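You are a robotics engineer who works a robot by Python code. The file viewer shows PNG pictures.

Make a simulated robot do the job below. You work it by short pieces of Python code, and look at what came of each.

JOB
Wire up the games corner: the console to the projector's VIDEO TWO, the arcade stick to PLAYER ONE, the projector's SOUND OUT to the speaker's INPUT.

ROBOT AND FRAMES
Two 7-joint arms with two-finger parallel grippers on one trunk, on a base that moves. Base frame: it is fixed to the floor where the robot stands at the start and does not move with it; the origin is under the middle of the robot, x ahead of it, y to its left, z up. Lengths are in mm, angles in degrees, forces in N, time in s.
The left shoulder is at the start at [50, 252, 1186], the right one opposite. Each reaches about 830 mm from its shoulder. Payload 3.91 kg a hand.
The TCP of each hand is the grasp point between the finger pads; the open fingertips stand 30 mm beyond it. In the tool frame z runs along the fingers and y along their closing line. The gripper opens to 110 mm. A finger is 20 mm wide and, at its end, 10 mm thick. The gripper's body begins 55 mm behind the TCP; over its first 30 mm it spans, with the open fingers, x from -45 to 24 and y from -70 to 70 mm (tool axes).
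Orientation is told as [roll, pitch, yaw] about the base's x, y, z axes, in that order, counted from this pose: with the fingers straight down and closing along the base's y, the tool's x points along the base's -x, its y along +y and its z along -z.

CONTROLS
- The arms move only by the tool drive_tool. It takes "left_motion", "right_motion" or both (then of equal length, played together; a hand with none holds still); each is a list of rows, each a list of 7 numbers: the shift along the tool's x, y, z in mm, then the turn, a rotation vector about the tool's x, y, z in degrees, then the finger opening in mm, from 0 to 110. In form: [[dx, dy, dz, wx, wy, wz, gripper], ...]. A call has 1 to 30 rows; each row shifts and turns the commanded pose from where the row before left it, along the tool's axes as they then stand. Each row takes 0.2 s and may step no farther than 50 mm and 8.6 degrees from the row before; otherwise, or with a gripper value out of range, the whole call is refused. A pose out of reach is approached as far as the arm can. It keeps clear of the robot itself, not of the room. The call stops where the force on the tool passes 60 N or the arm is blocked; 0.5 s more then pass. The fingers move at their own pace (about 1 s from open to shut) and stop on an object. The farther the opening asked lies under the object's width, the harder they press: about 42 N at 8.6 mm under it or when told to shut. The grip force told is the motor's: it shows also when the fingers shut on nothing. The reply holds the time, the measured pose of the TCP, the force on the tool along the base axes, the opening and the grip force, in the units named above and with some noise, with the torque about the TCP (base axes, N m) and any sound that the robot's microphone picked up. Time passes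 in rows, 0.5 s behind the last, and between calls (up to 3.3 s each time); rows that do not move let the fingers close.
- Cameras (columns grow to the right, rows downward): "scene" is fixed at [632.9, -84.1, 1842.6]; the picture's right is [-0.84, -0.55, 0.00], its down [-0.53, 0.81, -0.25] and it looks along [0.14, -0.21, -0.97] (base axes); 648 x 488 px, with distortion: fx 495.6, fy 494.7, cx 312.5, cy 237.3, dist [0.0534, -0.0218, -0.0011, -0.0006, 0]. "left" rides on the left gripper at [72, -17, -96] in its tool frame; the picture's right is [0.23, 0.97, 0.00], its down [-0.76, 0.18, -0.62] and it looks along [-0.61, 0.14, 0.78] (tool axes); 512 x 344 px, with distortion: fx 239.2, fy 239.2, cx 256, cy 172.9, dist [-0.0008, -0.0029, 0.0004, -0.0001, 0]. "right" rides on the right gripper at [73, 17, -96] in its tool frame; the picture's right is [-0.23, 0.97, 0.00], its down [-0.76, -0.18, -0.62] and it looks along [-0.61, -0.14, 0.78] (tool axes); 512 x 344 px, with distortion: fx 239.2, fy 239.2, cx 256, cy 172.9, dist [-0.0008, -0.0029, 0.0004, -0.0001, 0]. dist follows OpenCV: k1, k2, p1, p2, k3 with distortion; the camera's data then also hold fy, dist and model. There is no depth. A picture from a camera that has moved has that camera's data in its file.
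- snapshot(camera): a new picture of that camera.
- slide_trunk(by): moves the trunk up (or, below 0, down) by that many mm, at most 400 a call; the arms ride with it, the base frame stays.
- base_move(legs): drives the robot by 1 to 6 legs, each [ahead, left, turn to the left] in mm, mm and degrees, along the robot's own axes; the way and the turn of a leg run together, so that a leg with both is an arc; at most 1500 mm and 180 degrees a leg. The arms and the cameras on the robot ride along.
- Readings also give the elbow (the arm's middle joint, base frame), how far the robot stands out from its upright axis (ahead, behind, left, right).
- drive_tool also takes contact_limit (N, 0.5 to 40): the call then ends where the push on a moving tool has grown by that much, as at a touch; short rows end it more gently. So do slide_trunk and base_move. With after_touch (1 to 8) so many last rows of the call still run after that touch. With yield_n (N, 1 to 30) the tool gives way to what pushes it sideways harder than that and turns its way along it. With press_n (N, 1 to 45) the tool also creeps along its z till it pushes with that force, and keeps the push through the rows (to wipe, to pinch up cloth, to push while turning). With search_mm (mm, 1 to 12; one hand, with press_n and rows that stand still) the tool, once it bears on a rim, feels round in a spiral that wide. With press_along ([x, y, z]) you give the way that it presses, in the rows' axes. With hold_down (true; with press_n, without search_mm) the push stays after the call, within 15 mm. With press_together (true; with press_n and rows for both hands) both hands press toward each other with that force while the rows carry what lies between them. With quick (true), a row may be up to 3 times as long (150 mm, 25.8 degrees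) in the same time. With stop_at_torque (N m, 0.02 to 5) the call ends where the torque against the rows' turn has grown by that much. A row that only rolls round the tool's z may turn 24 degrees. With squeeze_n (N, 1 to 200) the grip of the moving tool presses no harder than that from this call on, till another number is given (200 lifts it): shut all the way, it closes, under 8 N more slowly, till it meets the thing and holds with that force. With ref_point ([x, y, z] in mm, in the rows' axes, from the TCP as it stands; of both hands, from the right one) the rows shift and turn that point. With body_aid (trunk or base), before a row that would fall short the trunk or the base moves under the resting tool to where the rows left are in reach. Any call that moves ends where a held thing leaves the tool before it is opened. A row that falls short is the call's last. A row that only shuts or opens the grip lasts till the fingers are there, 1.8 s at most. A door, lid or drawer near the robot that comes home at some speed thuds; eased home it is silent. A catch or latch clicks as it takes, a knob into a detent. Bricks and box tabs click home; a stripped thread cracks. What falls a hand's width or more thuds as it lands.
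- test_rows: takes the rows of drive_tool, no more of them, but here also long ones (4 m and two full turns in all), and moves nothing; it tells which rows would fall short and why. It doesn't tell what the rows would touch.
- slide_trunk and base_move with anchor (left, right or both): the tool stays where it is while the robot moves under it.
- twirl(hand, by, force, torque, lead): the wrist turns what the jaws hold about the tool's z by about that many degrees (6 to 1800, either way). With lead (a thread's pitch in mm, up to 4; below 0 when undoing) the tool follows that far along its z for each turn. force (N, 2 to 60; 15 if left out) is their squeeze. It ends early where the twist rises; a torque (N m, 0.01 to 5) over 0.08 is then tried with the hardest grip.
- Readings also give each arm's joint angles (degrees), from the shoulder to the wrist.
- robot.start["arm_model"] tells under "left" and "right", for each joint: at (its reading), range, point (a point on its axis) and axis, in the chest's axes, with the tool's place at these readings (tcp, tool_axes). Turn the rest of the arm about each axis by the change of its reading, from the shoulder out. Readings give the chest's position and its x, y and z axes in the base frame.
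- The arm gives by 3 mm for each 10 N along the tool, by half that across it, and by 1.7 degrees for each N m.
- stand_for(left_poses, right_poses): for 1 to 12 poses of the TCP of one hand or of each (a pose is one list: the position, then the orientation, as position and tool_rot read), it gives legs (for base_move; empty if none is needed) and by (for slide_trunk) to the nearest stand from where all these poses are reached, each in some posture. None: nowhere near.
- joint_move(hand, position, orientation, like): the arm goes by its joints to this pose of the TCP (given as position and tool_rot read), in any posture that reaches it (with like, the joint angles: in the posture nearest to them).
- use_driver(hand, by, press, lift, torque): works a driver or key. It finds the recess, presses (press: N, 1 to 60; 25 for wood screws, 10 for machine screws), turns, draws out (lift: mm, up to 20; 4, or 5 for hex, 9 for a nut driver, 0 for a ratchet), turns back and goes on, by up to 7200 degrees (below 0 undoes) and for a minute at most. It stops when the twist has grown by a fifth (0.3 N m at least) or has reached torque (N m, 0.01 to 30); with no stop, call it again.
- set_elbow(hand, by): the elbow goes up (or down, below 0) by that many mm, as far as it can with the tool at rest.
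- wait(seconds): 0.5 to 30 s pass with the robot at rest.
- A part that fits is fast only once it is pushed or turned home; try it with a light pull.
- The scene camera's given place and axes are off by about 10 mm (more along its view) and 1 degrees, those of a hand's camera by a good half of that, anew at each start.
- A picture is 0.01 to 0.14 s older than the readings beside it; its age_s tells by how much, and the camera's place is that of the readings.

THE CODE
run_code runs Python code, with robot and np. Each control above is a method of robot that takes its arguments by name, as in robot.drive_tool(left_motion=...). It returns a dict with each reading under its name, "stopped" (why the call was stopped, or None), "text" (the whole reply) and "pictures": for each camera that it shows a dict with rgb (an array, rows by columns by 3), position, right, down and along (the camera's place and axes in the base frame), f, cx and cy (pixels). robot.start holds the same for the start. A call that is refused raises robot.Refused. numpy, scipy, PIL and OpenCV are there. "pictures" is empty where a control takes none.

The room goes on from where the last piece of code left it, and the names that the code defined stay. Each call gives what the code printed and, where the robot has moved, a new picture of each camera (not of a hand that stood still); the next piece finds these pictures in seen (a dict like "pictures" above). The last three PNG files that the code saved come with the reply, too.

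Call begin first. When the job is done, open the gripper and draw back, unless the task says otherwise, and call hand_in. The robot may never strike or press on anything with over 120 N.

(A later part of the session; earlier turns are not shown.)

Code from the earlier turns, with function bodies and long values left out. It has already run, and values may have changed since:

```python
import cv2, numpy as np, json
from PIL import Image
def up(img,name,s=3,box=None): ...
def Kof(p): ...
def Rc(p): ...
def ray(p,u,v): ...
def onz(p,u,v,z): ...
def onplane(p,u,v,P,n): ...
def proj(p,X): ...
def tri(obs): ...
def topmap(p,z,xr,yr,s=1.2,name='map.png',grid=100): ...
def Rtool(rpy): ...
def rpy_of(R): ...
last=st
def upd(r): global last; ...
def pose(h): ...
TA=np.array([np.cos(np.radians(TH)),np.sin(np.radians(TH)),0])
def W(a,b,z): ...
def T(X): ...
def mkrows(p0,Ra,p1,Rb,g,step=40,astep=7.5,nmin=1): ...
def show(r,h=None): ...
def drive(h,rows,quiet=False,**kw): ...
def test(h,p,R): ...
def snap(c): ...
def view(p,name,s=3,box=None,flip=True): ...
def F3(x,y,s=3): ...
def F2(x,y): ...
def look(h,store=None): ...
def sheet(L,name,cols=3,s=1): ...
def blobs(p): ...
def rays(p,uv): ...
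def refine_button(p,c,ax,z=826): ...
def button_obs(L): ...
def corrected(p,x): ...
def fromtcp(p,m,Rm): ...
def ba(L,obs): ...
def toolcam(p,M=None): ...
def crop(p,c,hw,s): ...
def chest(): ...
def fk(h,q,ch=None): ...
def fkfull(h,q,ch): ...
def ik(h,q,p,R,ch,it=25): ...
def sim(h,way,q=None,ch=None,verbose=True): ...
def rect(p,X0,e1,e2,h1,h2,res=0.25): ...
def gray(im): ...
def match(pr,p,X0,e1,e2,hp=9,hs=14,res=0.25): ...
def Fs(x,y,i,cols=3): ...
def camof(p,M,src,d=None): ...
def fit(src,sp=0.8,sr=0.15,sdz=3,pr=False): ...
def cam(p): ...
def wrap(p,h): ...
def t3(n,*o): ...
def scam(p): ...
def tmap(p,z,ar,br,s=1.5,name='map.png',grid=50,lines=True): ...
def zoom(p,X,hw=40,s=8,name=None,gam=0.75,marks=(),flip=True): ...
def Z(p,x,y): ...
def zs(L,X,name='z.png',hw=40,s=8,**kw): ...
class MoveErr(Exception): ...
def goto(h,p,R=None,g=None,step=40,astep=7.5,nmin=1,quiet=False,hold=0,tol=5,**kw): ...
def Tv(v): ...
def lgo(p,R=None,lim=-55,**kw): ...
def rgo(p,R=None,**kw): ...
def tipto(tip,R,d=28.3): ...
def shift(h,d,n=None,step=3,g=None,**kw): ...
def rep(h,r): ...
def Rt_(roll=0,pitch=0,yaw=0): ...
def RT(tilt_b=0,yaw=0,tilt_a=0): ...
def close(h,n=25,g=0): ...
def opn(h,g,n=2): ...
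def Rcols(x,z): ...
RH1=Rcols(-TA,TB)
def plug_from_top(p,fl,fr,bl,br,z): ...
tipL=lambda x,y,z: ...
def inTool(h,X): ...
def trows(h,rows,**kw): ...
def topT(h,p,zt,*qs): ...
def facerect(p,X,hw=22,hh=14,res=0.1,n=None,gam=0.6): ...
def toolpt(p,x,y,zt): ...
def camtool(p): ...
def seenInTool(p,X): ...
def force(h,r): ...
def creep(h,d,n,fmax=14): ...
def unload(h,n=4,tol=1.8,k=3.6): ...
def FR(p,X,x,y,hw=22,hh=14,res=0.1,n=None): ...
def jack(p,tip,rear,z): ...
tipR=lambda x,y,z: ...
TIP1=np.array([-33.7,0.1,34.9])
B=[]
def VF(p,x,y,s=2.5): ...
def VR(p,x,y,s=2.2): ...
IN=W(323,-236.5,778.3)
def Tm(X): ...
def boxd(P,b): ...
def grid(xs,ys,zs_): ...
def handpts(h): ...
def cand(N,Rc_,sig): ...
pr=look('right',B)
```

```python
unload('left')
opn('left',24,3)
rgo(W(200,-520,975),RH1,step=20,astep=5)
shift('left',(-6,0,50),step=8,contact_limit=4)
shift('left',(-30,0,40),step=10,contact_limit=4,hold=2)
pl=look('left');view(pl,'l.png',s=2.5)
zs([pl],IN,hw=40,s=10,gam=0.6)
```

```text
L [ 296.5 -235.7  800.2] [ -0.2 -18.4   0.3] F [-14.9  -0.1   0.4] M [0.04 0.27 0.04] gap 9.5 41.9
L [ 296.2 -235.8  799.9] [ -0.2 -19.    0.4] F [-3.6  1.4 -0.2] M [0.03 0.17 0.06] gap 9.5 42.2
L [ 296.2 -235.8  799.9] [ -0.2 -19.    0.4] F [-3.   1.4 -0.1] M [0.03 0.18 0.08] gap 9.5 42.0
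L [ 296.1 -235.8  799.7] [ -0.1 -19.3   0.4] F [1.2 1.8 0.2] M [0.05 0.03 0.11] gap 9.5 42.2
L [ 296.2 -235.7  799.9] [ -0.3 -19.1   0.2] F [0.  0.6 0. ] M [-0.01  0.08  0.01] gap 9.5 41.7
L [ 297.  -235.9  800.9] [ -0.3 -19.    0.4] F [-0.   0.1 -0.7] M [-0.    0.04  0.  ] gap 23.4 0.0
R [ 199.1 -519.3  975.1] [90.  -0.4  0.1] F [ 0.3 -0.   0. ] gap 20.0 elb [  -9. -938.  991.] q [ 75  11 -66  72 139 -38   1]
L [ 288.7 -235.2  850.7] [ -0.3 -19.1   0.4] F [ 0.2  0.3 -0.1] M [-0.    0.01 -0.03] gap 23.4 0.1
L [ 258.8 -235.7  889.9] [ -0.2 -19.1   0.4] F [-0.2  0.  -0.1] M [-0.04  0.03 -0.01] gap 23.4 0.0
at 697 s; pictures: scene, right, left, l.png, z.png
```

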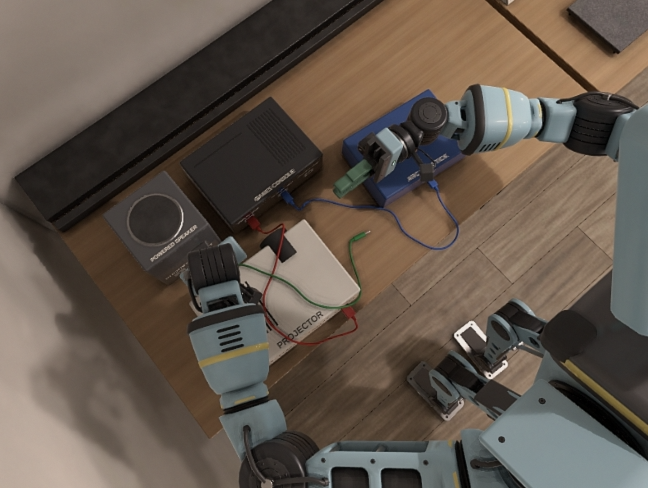

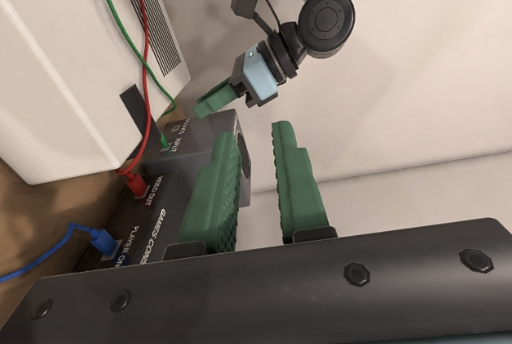

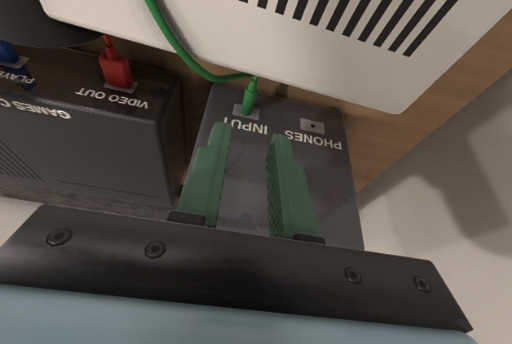

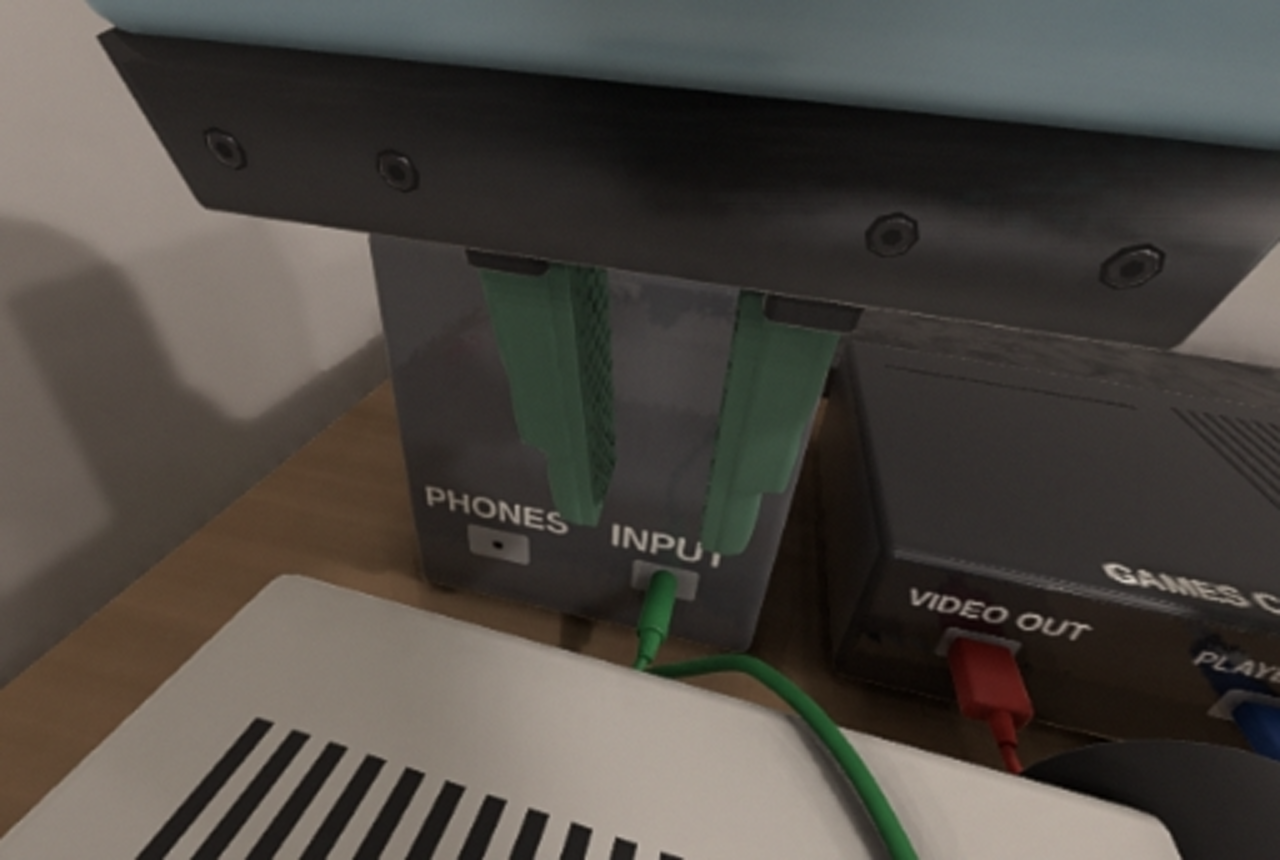

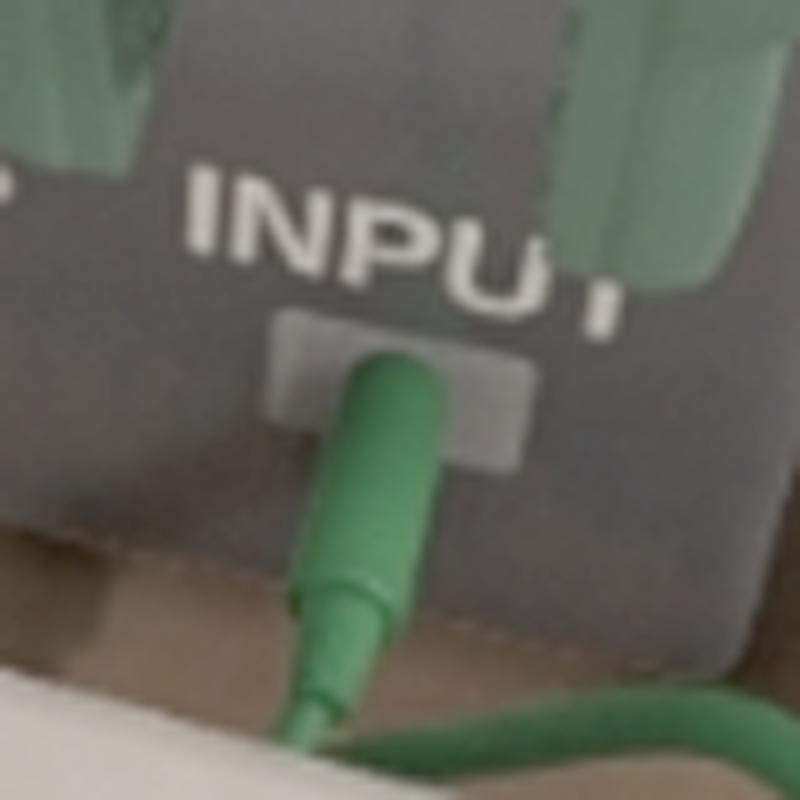

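```python
rgo(W(140,-690,1000),RH1)
rgo(W(110,-820,1020),RT(0,0,70))
rgo(W(104,-800,990),Rt_(10,0,0))
lgo(W(190,-260,960),Rt_(0,-5,-20),step=20)
lgo(W(120,-330,980),Rt_(0,0,-70),step=20,hold=1)
pl=look('left');view(pl,'l.png',s=2.5)
s=snap('scene'); tmap(scam(s),750,(-100,350),(-750,-100),s=1.8,name='map.png')
```

```text
R [ 138.2 -691.5  999.5] [89.9  0.3  0. ] F [-0.2  0.2  0.1] gap 20.0 elb [  -82. -1097.   995.] q [ 66  40 -58 100 142 -41   6]
R [ 110.4 -819.4 1019.6] [70.  -0.1 -0.3] F [ 0.9 -1.   1. ] gap 20.0 elb [ -134. -1187.  1085.] q [ 75  63 -61 111 136 -50  19]
R [ 105.5 -799.4  991.5] [9.7 0.  0. ] F [ 0.1 -1.  -1. ] gap 20.0 elb [  -22. -1112.  1160.] q [107  44 -84 116  91 -85  71]
L [ 189.7 -257.6  961.8] [ -0.2  -5.3 -20.4] F [ 0.3  0.1 -0.1] gap 23.4 elb [-108. -126. 1110.] q [ 85  60 -58  95  77 -94  10]
L [ 120.4 -330.5  980. ] [  0.1   0.  -70. ] F [ 0.4 -0.3  0.8] gap 23.4 elb [-102. -122. 1113.] q [  88   60  -61  113   81 -101  -21]
at 705 s; pictures: scene, right, left, l.png, map.png
```

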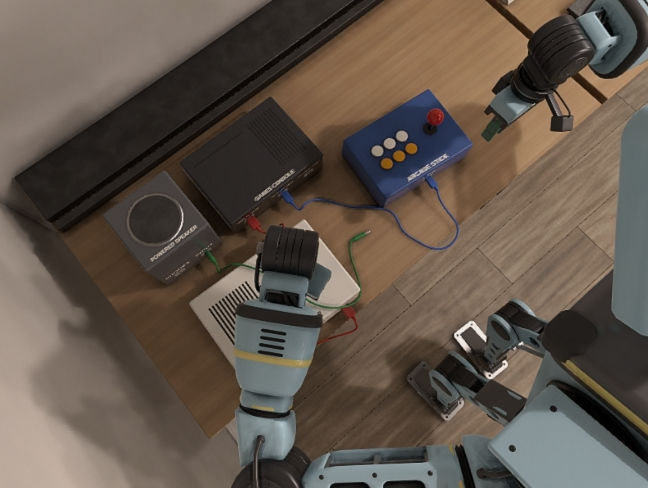

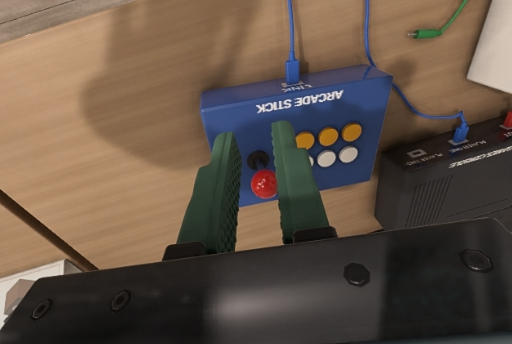

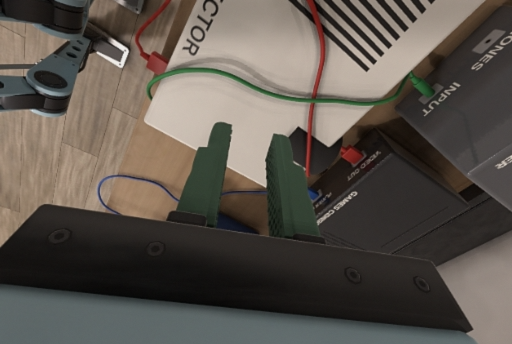

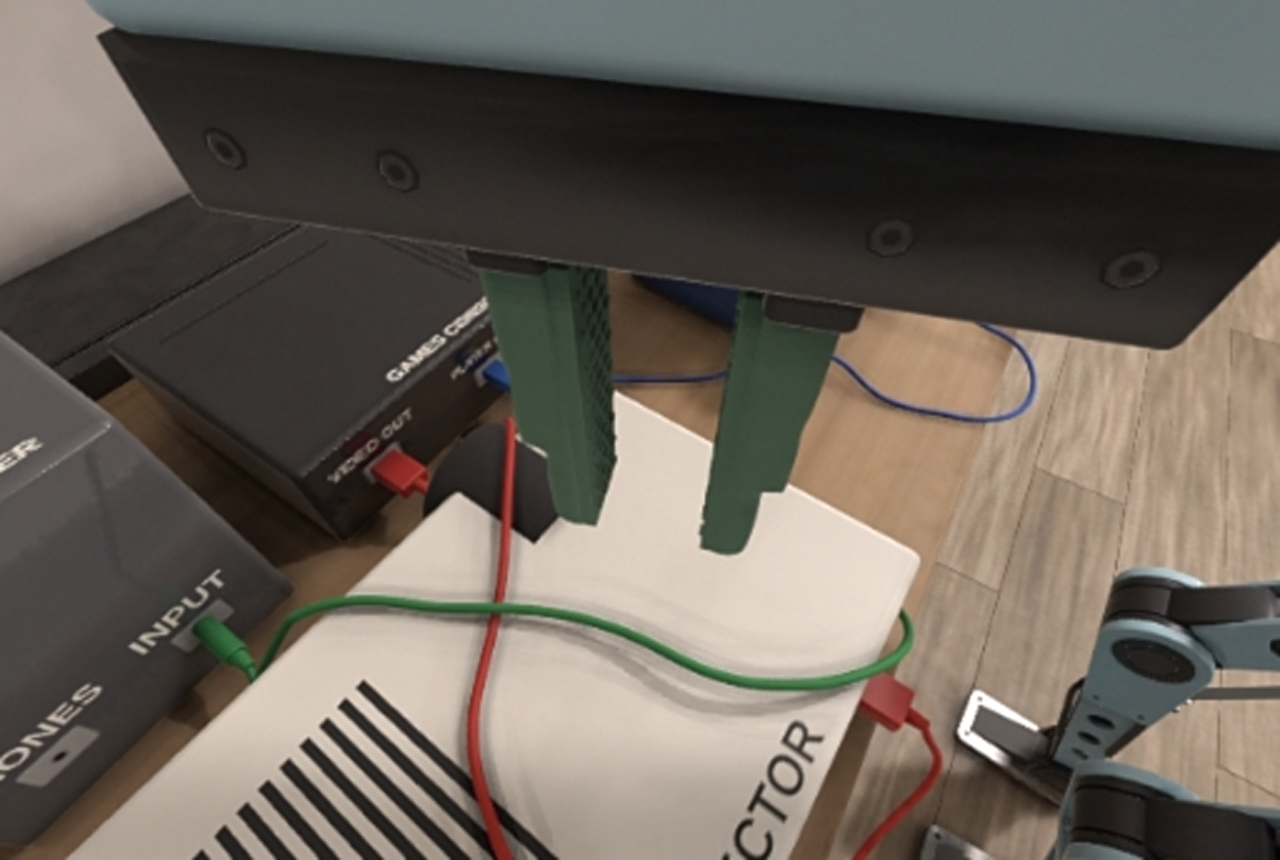

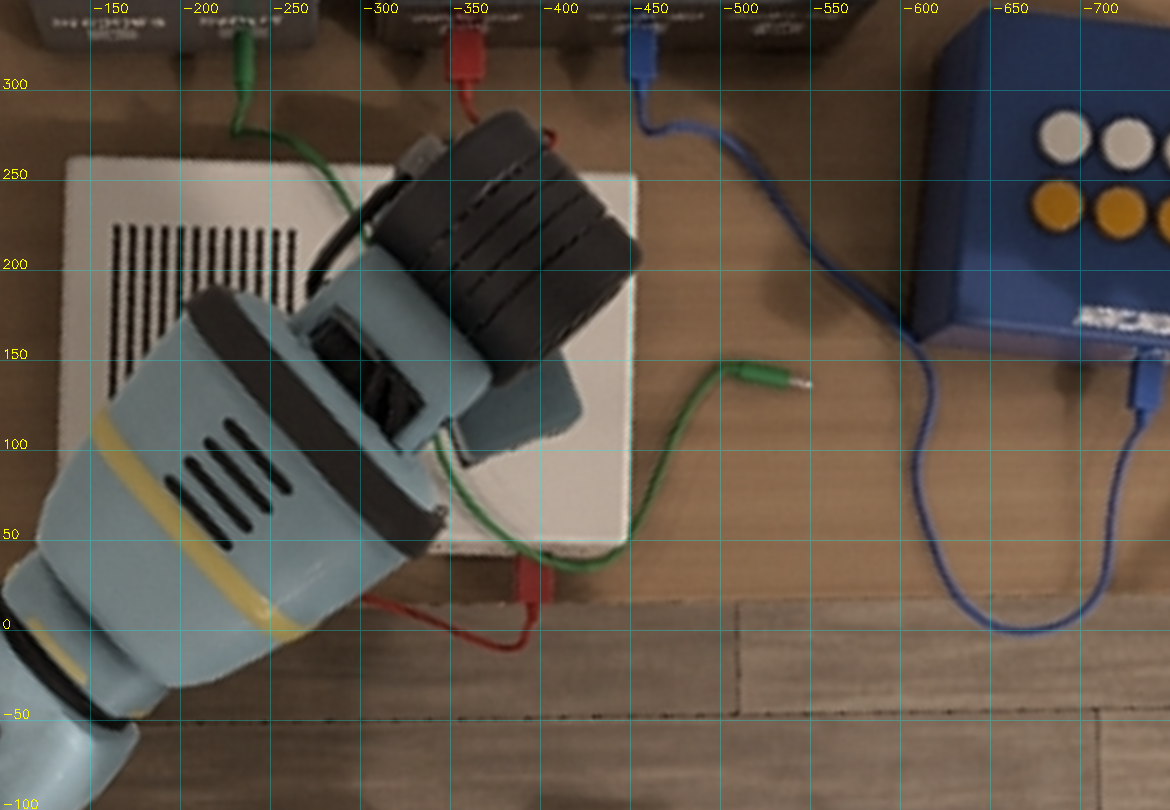

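```python
print(T(np.array([*last['robot x, y, heading'][:2],0])))
for da in (0,50,86):
    print('da',da)
    o=TA*da
    sim('left',[(W(143,-520,900)+o,Rt_(0,0,-100)),(W(143,-520,773)+o,Rt_(0,0,-100)),(W(100,-510,920)+o,Rt_(0,0,-90)),(W(-10,-400,920)+o,Rt_(0,0,-40)),(W(-20,-250,900)+o,Rt_(0,-5,0)),(W(0,-249,803)+o,Rt_(0,-5,0)),(W(26,-249,803)+o,Rt_(0,-5,0))])
```

```text
[-333.88 -648.13    0.  ]
da 0
sim [ 143. -520.  900.] q [ 87.  31. -73. 102.  70. -98. -34.] elbow [  -6. -251. 1060.] max b -135 min z 1060 err 0.0
sim [ 143. -520.  773.] q [ 77.  28. -79.  91.  59. -84. -39.] elbow [ -26. -266. 1010.] max b -252 min z 1010 err 0.0
sim [ 100. -510.  920.] q [  85.   35.  -70.  113.   71. -101.  -18.] elbow [ -19. -230. 1059.] max b -230 min z 1017 err 0.0
sim [ -10. -400.  920.] q [ 72.  61. -62. 139.  72. -98.  32.] elbow [-132. -119. 1074.] max b -119 min z 1055 err 0.0
sim [ -20. -250.  900.] q [ 61.  93. -60. 135.  73. -70.  46.] elbow [-264.  -64. 1184.] max b -64 min z 1088 err 0.0
sim [   0. -249.  803.] q [ 54.  82. -66. 123.  60. -63.  47.] elbow [-232.  -72. 1125.] max b -65 min z 1125 err 0.0
sim [  26. -249.  803.] q [ 56.  79. -65. 119.  62. -66.  44.] elbow [-218.  -77. 1111.] max b -77 min z 1111 err 0.0
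da 50
sim [ 193. -520.  900.] q [ 89.  27. -73.  89.  70. -96. -42.] elbow [   8. -273. 1068.] max b -138 min z 1068 err 0.0
sim [ 193. -520.  773.] q [ 80.  23. -78.  78.  62. -83. -47.] elbow [  -9. -293. 1017.] max b -275 min z 1017 err 0.0
sim [ 150. -510.  920.] q [  88.   32.  -70.  102.   71. -100.  -25.] elbow [  -5. -247. 1066.] max b -247 min z 1025 err 0.0
sim [  40. -400.  920.] q [ 75.  57. -61. 129.  73. -99.  26.] elbow [-110. -133. 1069.] max b -133 min z 1059 err 0.0
sim [  30. -250.  900.] q [ 63.  84. -57. 127.  74. -77.  43.] elbow [-230.  -69. 1147.] max b -69 min z 1078 err 0.0
sim [  50. -249.  803.] q [ 57.  75. -62. 115.  63. -69.  41.] elbow [-205.  -83. 1097.] max b -73 min z 1097 err 0.0
sim [  76. -249.  803.] q [ 59.  71. -62. 110.  64. -71.  39.] elbow [-189.  -91. 1084.] max b -91 min z 1084 err 0.0
da 86
sim [ 229. -520.  900.] q [ 91.  23. -73.  79.  69. -95. -48.] elbow [  19. -294. 1075.] max b -138 min z 1075 err 0.0
sim [ 229. -520.  773.] q [ 82.  19. -77.  67.  63. -81. -53.] elbow [   4. -318. 1024.] max b -297 min z 1024 err 0.0
sim [ 186. -510.  920.] q [ 90.  29. -70.  93.  70. -99. -31.] elbow [   5. -263. 1072.] max b -263 min z 1031 err 0.0
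sim [  76. -400.  920.] q [  77.   54.  -61.  122.   73. -100.   22.] elbow [ -93. -146. 1067.] max b -146 min z 1062 err 0.0
sim [  66. -250.  900.] q [ 66.  78. -55. 120.  74. -81.  40.] elbow [-204.  -78. 1124.] max b -78 min z 1073 err 0.0
sim [  86. -249.  803.] q [ 60.  70. -61. 108.  64. -72.  38.] elbow [-184.  -95. 1079.] max b -82 min z 1079 err 0.0
sim [ 112. -249.  803.] q [ 62.  66. -60. 103.  65. -74.  35.] elbow [-167. -105. 1068.] max b -105 min z 1068 err 0.0
at 705 s; pictures: none, as the robot has not moved
```

```python
r=upd(robot.base_move(legs=[[-86,0,0]]));print(r['stopped'],T(np.array([*r['robot x, y, heading'][:2],0])),r['robot x, y, heading'])
lgo(W(-10,-290,930),Rt_(0,-12,0),step=20,hold=2)
C=[];pl=look('left',C);view(pl,'l.png',s=2.5)
lgo(W(60,-440,940),Rt_(0,0,-60),step=25)
lgo(W(143,-515,860),Rt_(0,0,-100),g=34,step=20,hold=2)
pg=look('left')
zs([pg],W(143,-525,747),hw=40,s=10)
```

```text
None [-416.13 -646.75    0.  ] [145.1, -348.8, -17.0]
L [  -9.5 -289.1  929.7] [  0.  -11.9   0.1] F [-0.3 -0.7 -0.6] gap 23.4 elb [-277.  -81. 1124.] q [ 71  76 -57 127  69 -82  49]
L [  60.4 -440.5  938.1] [ -0.2   0.  -60.2] F [ 0.1  0.7 -0.2] gap 23.4 elb [-121. -193. 1080.] q [  87   42  -66  107   74 -101   -1]
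L [ 143.3 -514.5  861.5] [  0.3   0.1 -99.9] F [ 0.2 -0.2  0.3] gap 33.5 elb [ -69. -294. 1064.] q [ 89  23 -76  77  68 -90 -48]
at 713 s; pictures: scene, right, left, l.png, z.png
```

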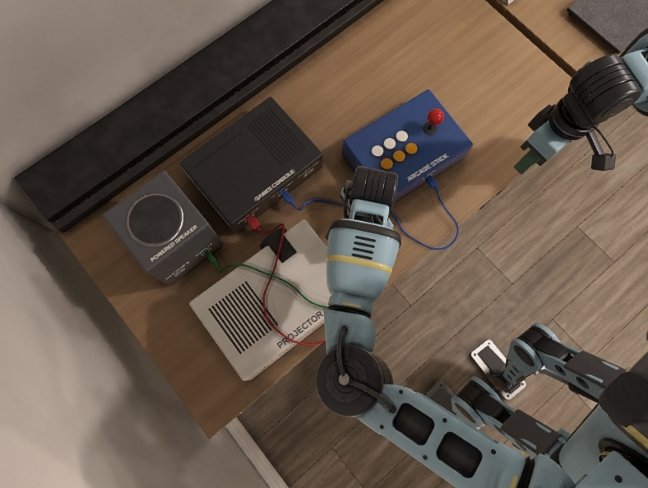

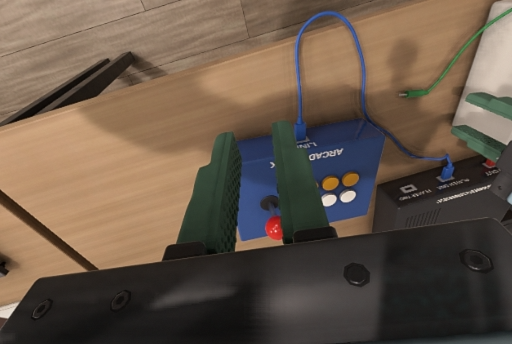

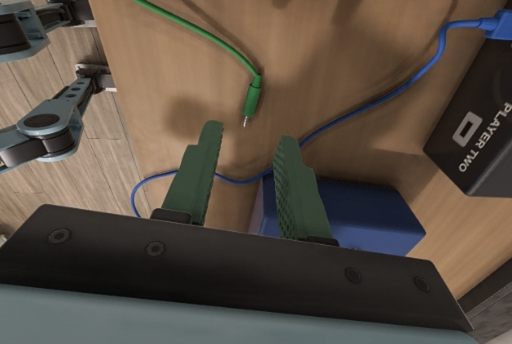

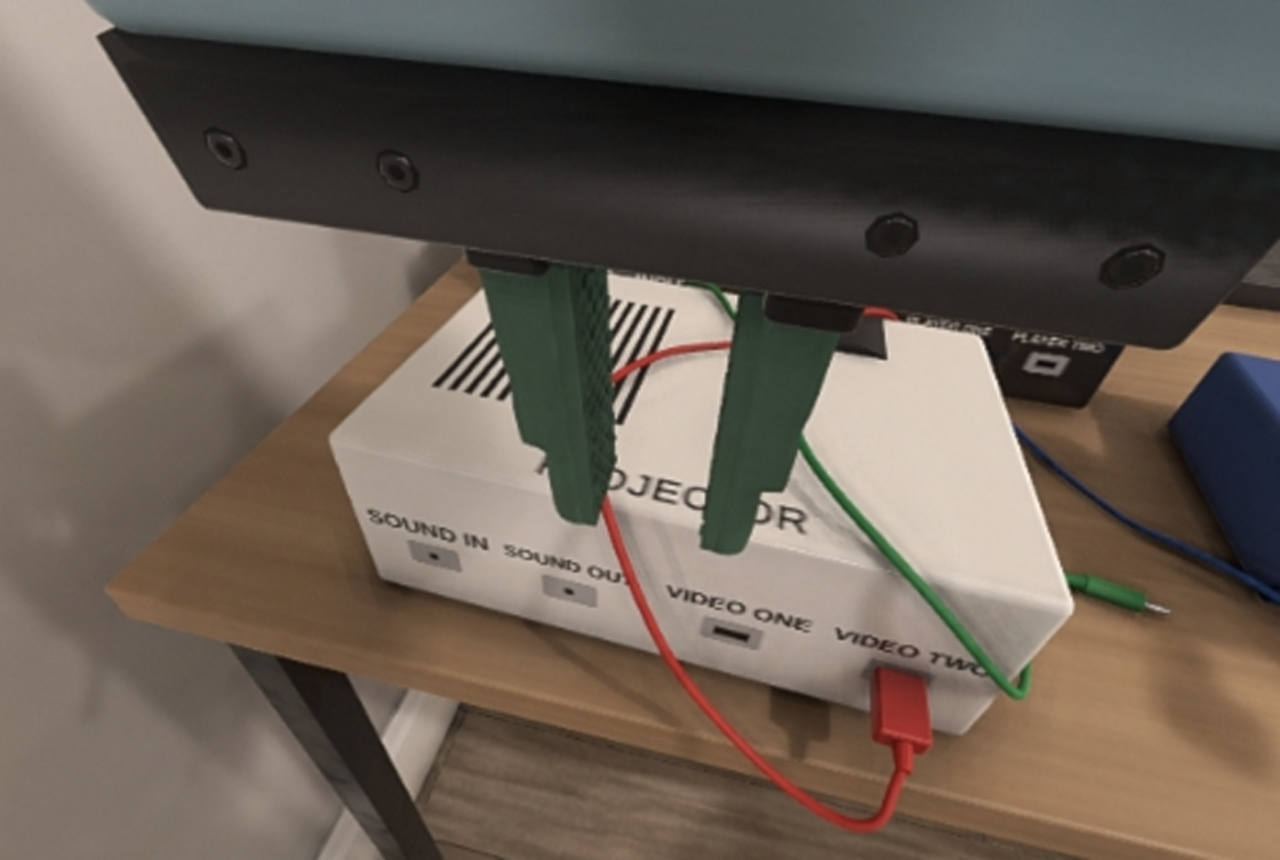

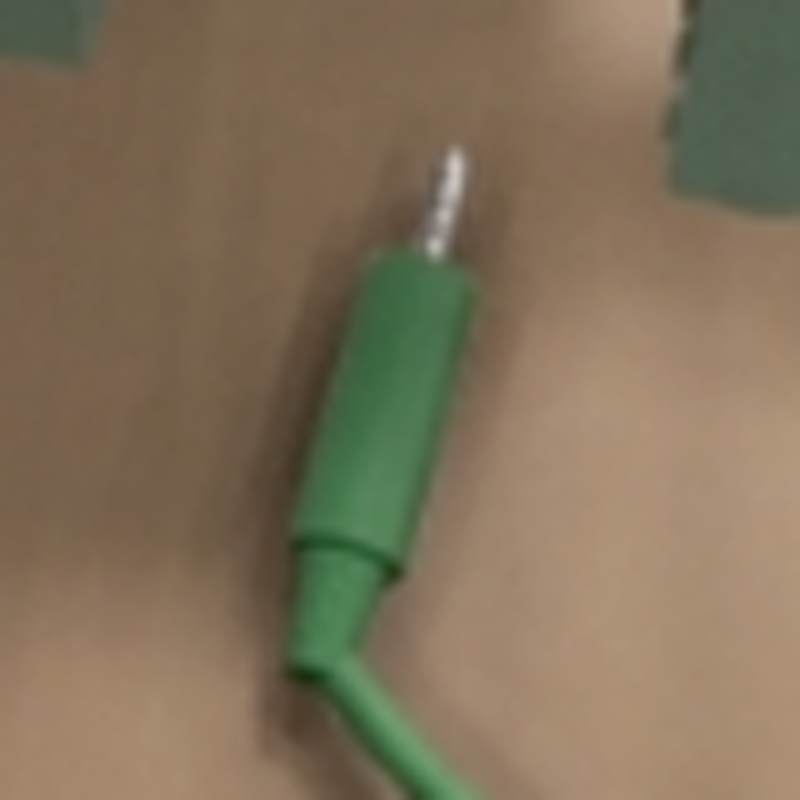

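```python
t,b,d,yaw=jack(pg,(454,148),(347,562),747)
sh=onz(*Z(pg,421,277),747);print(T(sh).round(1),np.linalg.norm(sh-b))
Rg=Rt_(0,0,yaw);G=sh-d*20.5
lgo(np.array([G[0],G[1],800.]),Rg,g=30,step=15,hold=2,contact_limit=4)
pg=look('left')
zs([pg],G,hw=40,s=10,marks=[t,sh,b])
print(inTool('left',t).round(1),inTool('left',sh).round(1))
```

```text
tip [ 138.1 -550.2  747. ] rear [ 146.3 -509.3  747. ] len 41.6 yaw -101.3
[ 140.8 -536.4  747. ] 27.649900912450324
L [ 144.4 -516.3  798.9] [   0.1    0.1 -101.4] F [0.6 0.4 1. ] gap 30.6 elb [ -76. -308. 1036.] q [ 85  21 -78  71  65 -83 -53]
[-34.6   0.5  51.8] [-20.6   0.4  51.9]
at 716 s; pictures: scene, left, z.png
```

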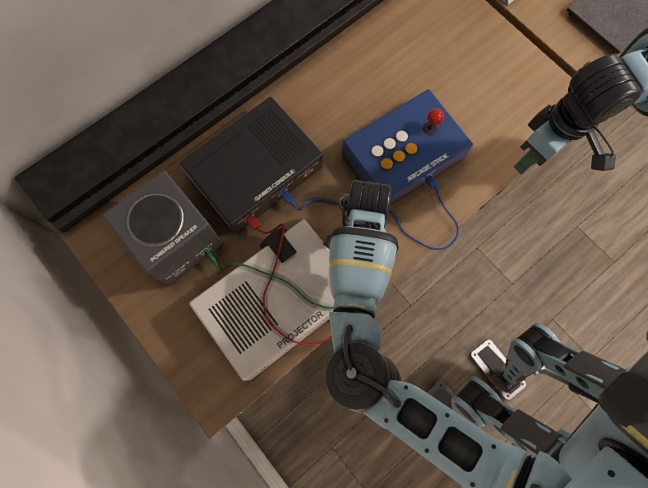

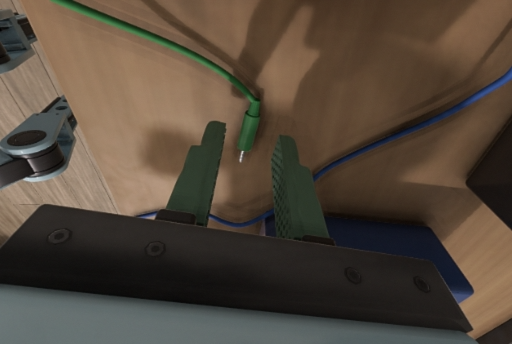

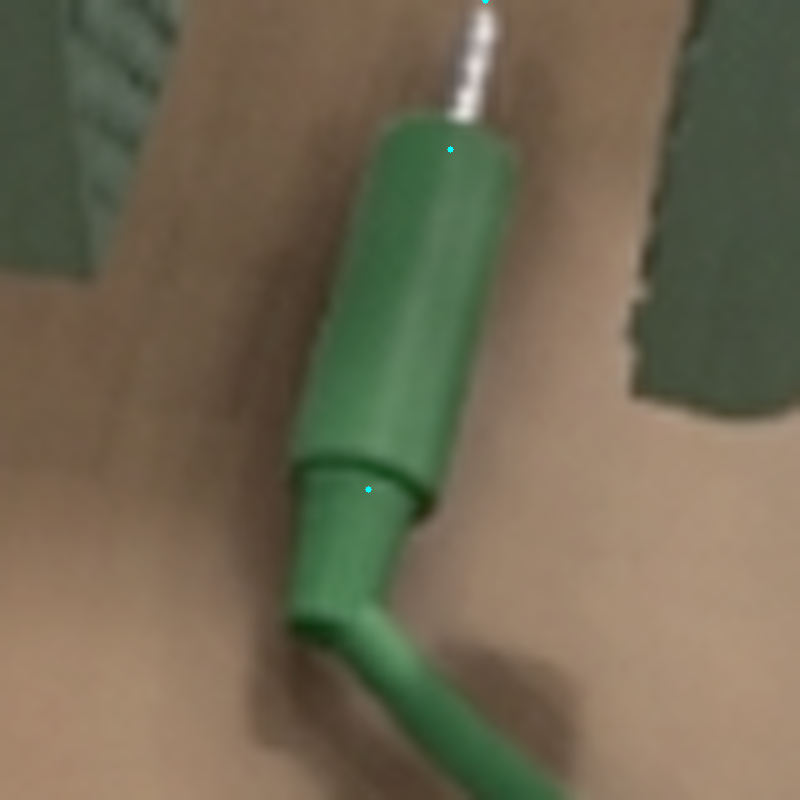

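```python
P0=pose('left')[0]
shift('left',(-0.3,0,777-P0[2]),step=6,g=24,hold=1,contact_limit=4)
P0=pose('left')[0]
shift('left',(0,0,771.8-P0[2]),step=1.3,hold=2,contact_limit=3)
a=zoom(look('left'),tipL(-12,0,25),40,8)
close('left',25)
b_=zoom(look('left'),tipL(-12,0,25),40,8)
Image.fromarray(np.hstack([a,b_])).save('z.png')
```

```text
L [ 143.6 -516.9  778.3] [   0.1    0.1 -101.4] F [-0.  -0.2  1.1] M [-0.05 -0.01  0.  ] gap 23.6 0.0
L [ 144.4 -518.1  772.2] [   0.1    0.1 -101.4] F [-0.1 -0.3  0.1] M [ 0.    0.   -0.03] gap 23.6 0.0
L [ 144.4 -518.1  772.2] [   0.1    0.1 -101.4] F [0.1 0.1 0. ] M [ 0.   -0.01 -0.01] gap 9.8 23.1
at 721 s; pictures: scene, left, z.png
```

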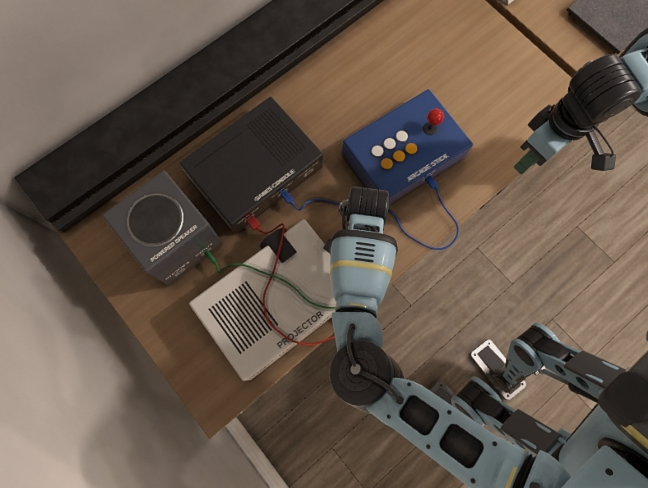

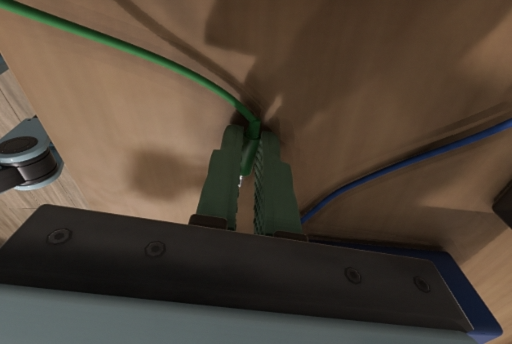

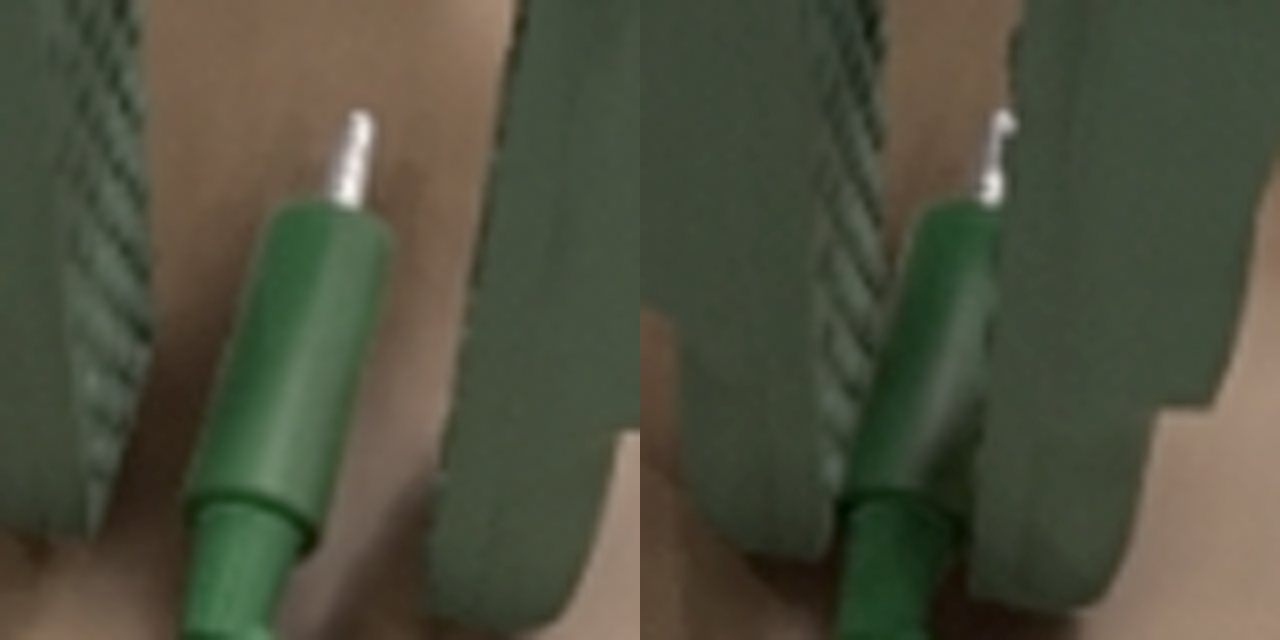

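```python
close('left',45)
p=look('left');zoom(p,tipL(-12,0,25),40,8,name='z.png');print(toolpt(p,363,110,24.5).round(1),toolpt(p,331,235,25.2).round(1))
lgo(W(120,-518,830),Rt_(0,0,-100),step=12)
lgo(W(70,-510,920),Rt_(0,0,-90),step=15)
lgo(W(10,-470,1000),Rt_(0,0,-70),step=15,hold=2)
s=snap('scene'); tmap(scam(s),850,(-150,350),(-750,-100),s=1.6,name='map.png')
pl=look('left');view(pl,'l.png',s=2.5)
```

```text
L [ 144.4 -518.1  772.2] [   0.1    0.1 -101.4] F [0.2 0.1 0.1] M [0.03 0.02 0.  ] gap 9.4 42.2
[-33.4   0.1  24.5] [-20.    0.2  25.2]
L [ 119.1 -516.3  828. ] [  -0.2   -0.1 -100. ] F [-0.5 -0.3 -0.1] gap 9.4 elb [ -80. -284. 1047.] q [ 86  25 -77  81  66 -87 -46]
L [  71.2 -510.4  921. ] [  0.1   0.1 -89.8] F [-0.1 -0.2  0.2] gap 9.4 elb [ -86. -247. 1076.] q [ 90  31 -72 100  72 -98 -25]
L [  10.1 -469.3 1000.9] [ -0.5   0.1 -69.9] F [-0.6  0.5 -1.3] gap 9.4 elb [-107. -193. 1128.] q [  99   43  -72  118   86 -102    3]
at 727 s; pictures: scene, left, z.png, map.png, l.png
```

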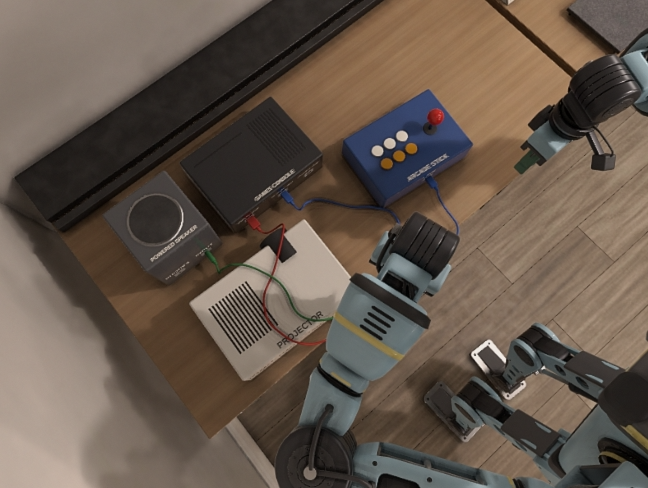

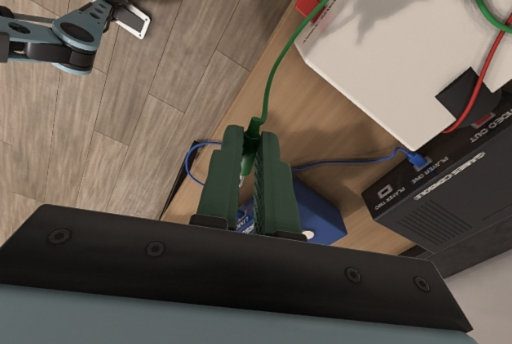

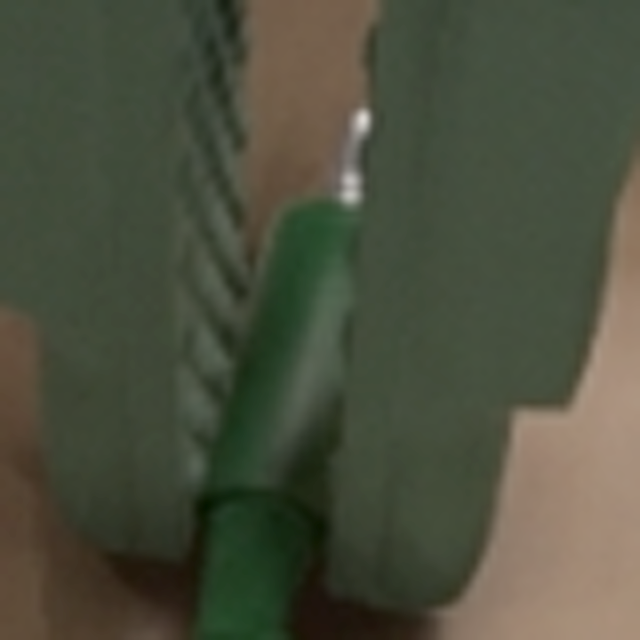

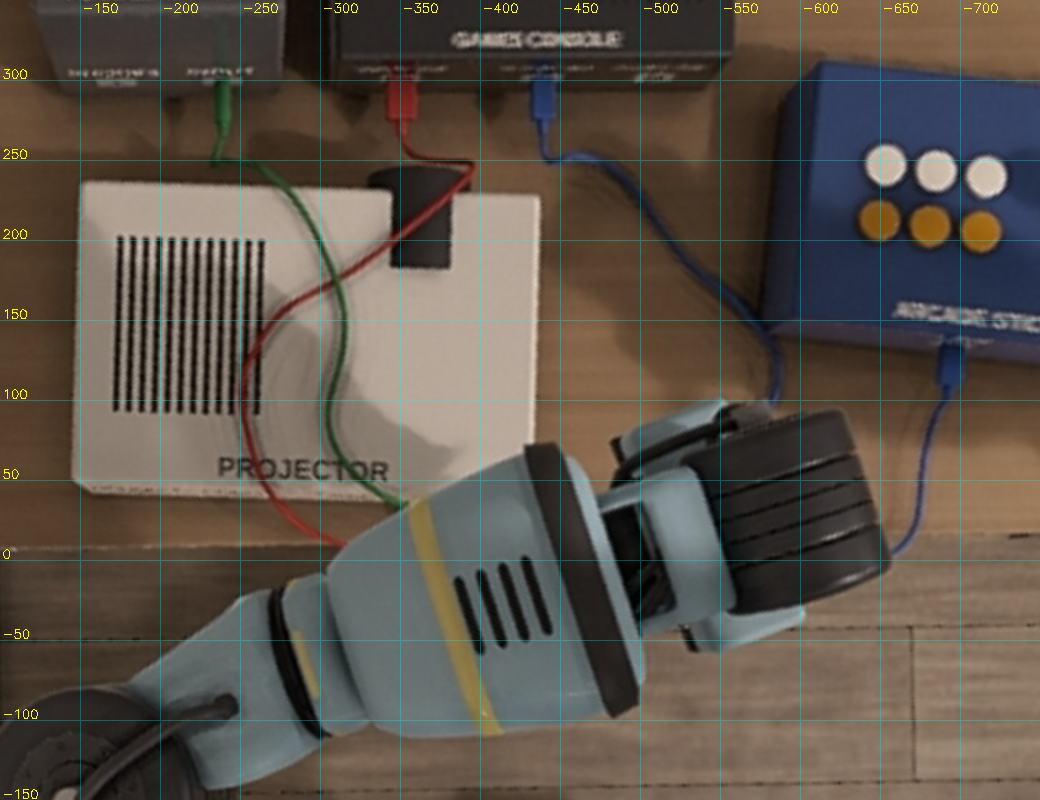

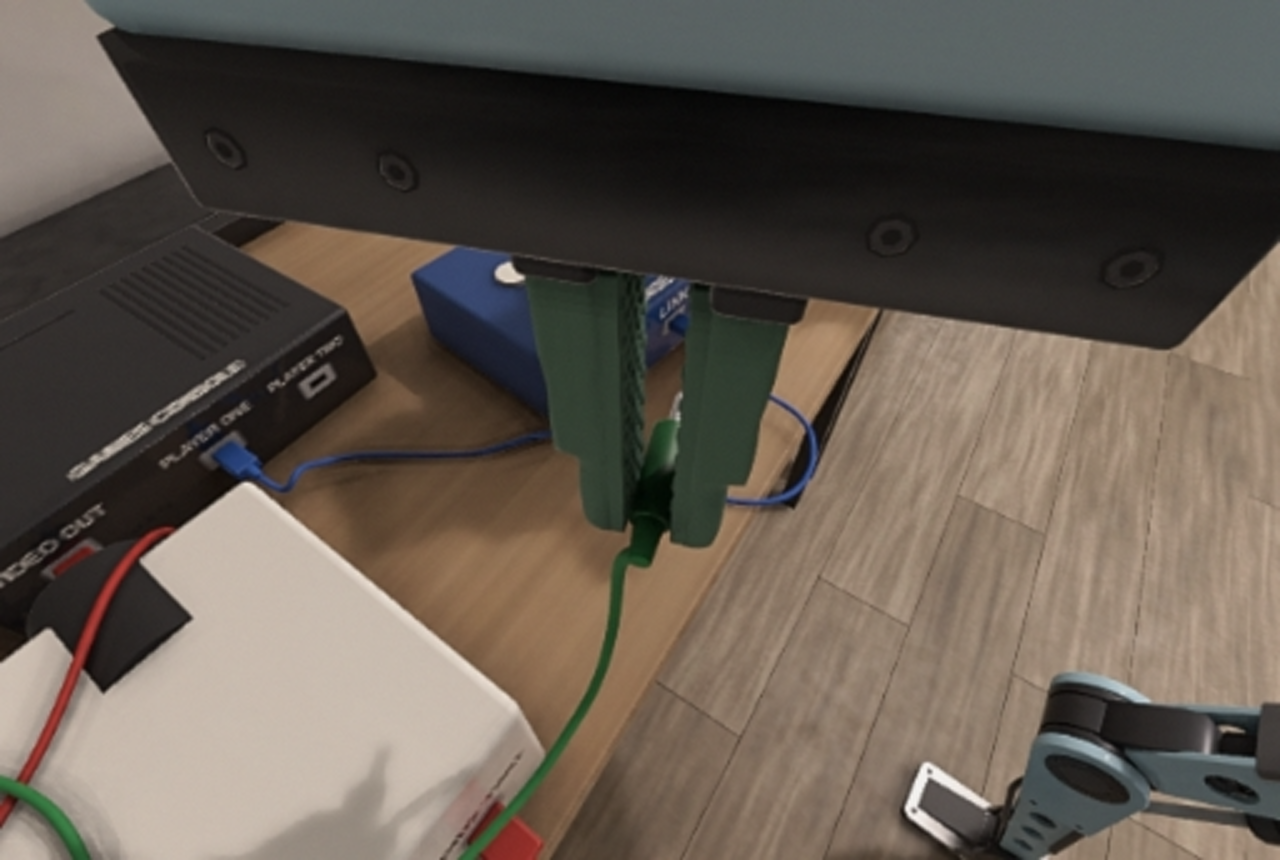

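```python
lgo(W(-30,-380,1000),Rt_(0,0,-35),step=15,astep=5)
lgo(W(-40,-270,970),Rt_(0,0,0),step=15,astep=5,hold=1)
sim('right',[(W(20,-800,1000),RT(0,0,60)),(W(-10,-640,930),RH1),(W(-10,-520,860),RH1)])
rgo(W(20,-800,1000),RT(0,0,60))
rgo(W(-10,-640,930),RH1,hold=1)
pl=look('left',C);view(pl,'l.png',s=2.5)
pr=look('right');im=np.ascontiguousarray(np.rot90(pr['rgb'],1));up(im,'r.png',2.2)
```

```text
L [ -30.9 -382.1  999.6] [  0.2  -0.4 -34.9] F [-0.1 -0.4  0.3] gap 9.4 elb [-184. -118. 1137.] q [  96   61  -69  128   88 -100   30]
L [ -39.  -268.5  968.5] [ 0.1  0.  -0.1] F [ 0.1  1.1 -0.2] gap 9.4 elb [-280.  -75. 1156.] q [ 89  79 -68 125  86 -92  44]
sim [  20. -800. 1000.] q [ 82.  61. -68. 114. 122. -49.  32.] elbow [ -201. -1180.  1096.] max b -1127 min z 1096 err 0.0
sim [ -10. -640.  930.] q [ 55.  35. -60. 104. 134. -34.   1.] elbow [ -199. -1074.   947.] max b -1074 min z 947 err 0.0
sim [ -10. -520.  860.] q [ 53.  15. -65.  84. 130. -32.  -7.] elbow [-186. -960.  904.] max b -960 min z 904 err 0.0
R [  19.5 -800.8  999.6] [59.8  0.1  0.1] F [ 0.3  1.1 -0.1] gap 20.0 elb [ -202. -1183.  1097.] q [ 82  61 -67 114 122 -50  32]
R [  -9.1 -639.6  931. ] [90.3  0.  -0.1] F [0.3 0.1 0.8] gap 20.0 elb [ -199. -1072.   945.] q [ 54  35 -60 104 134 -34   1]
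at 735 s; pictures: scene, right, left, l.png, r.png
```

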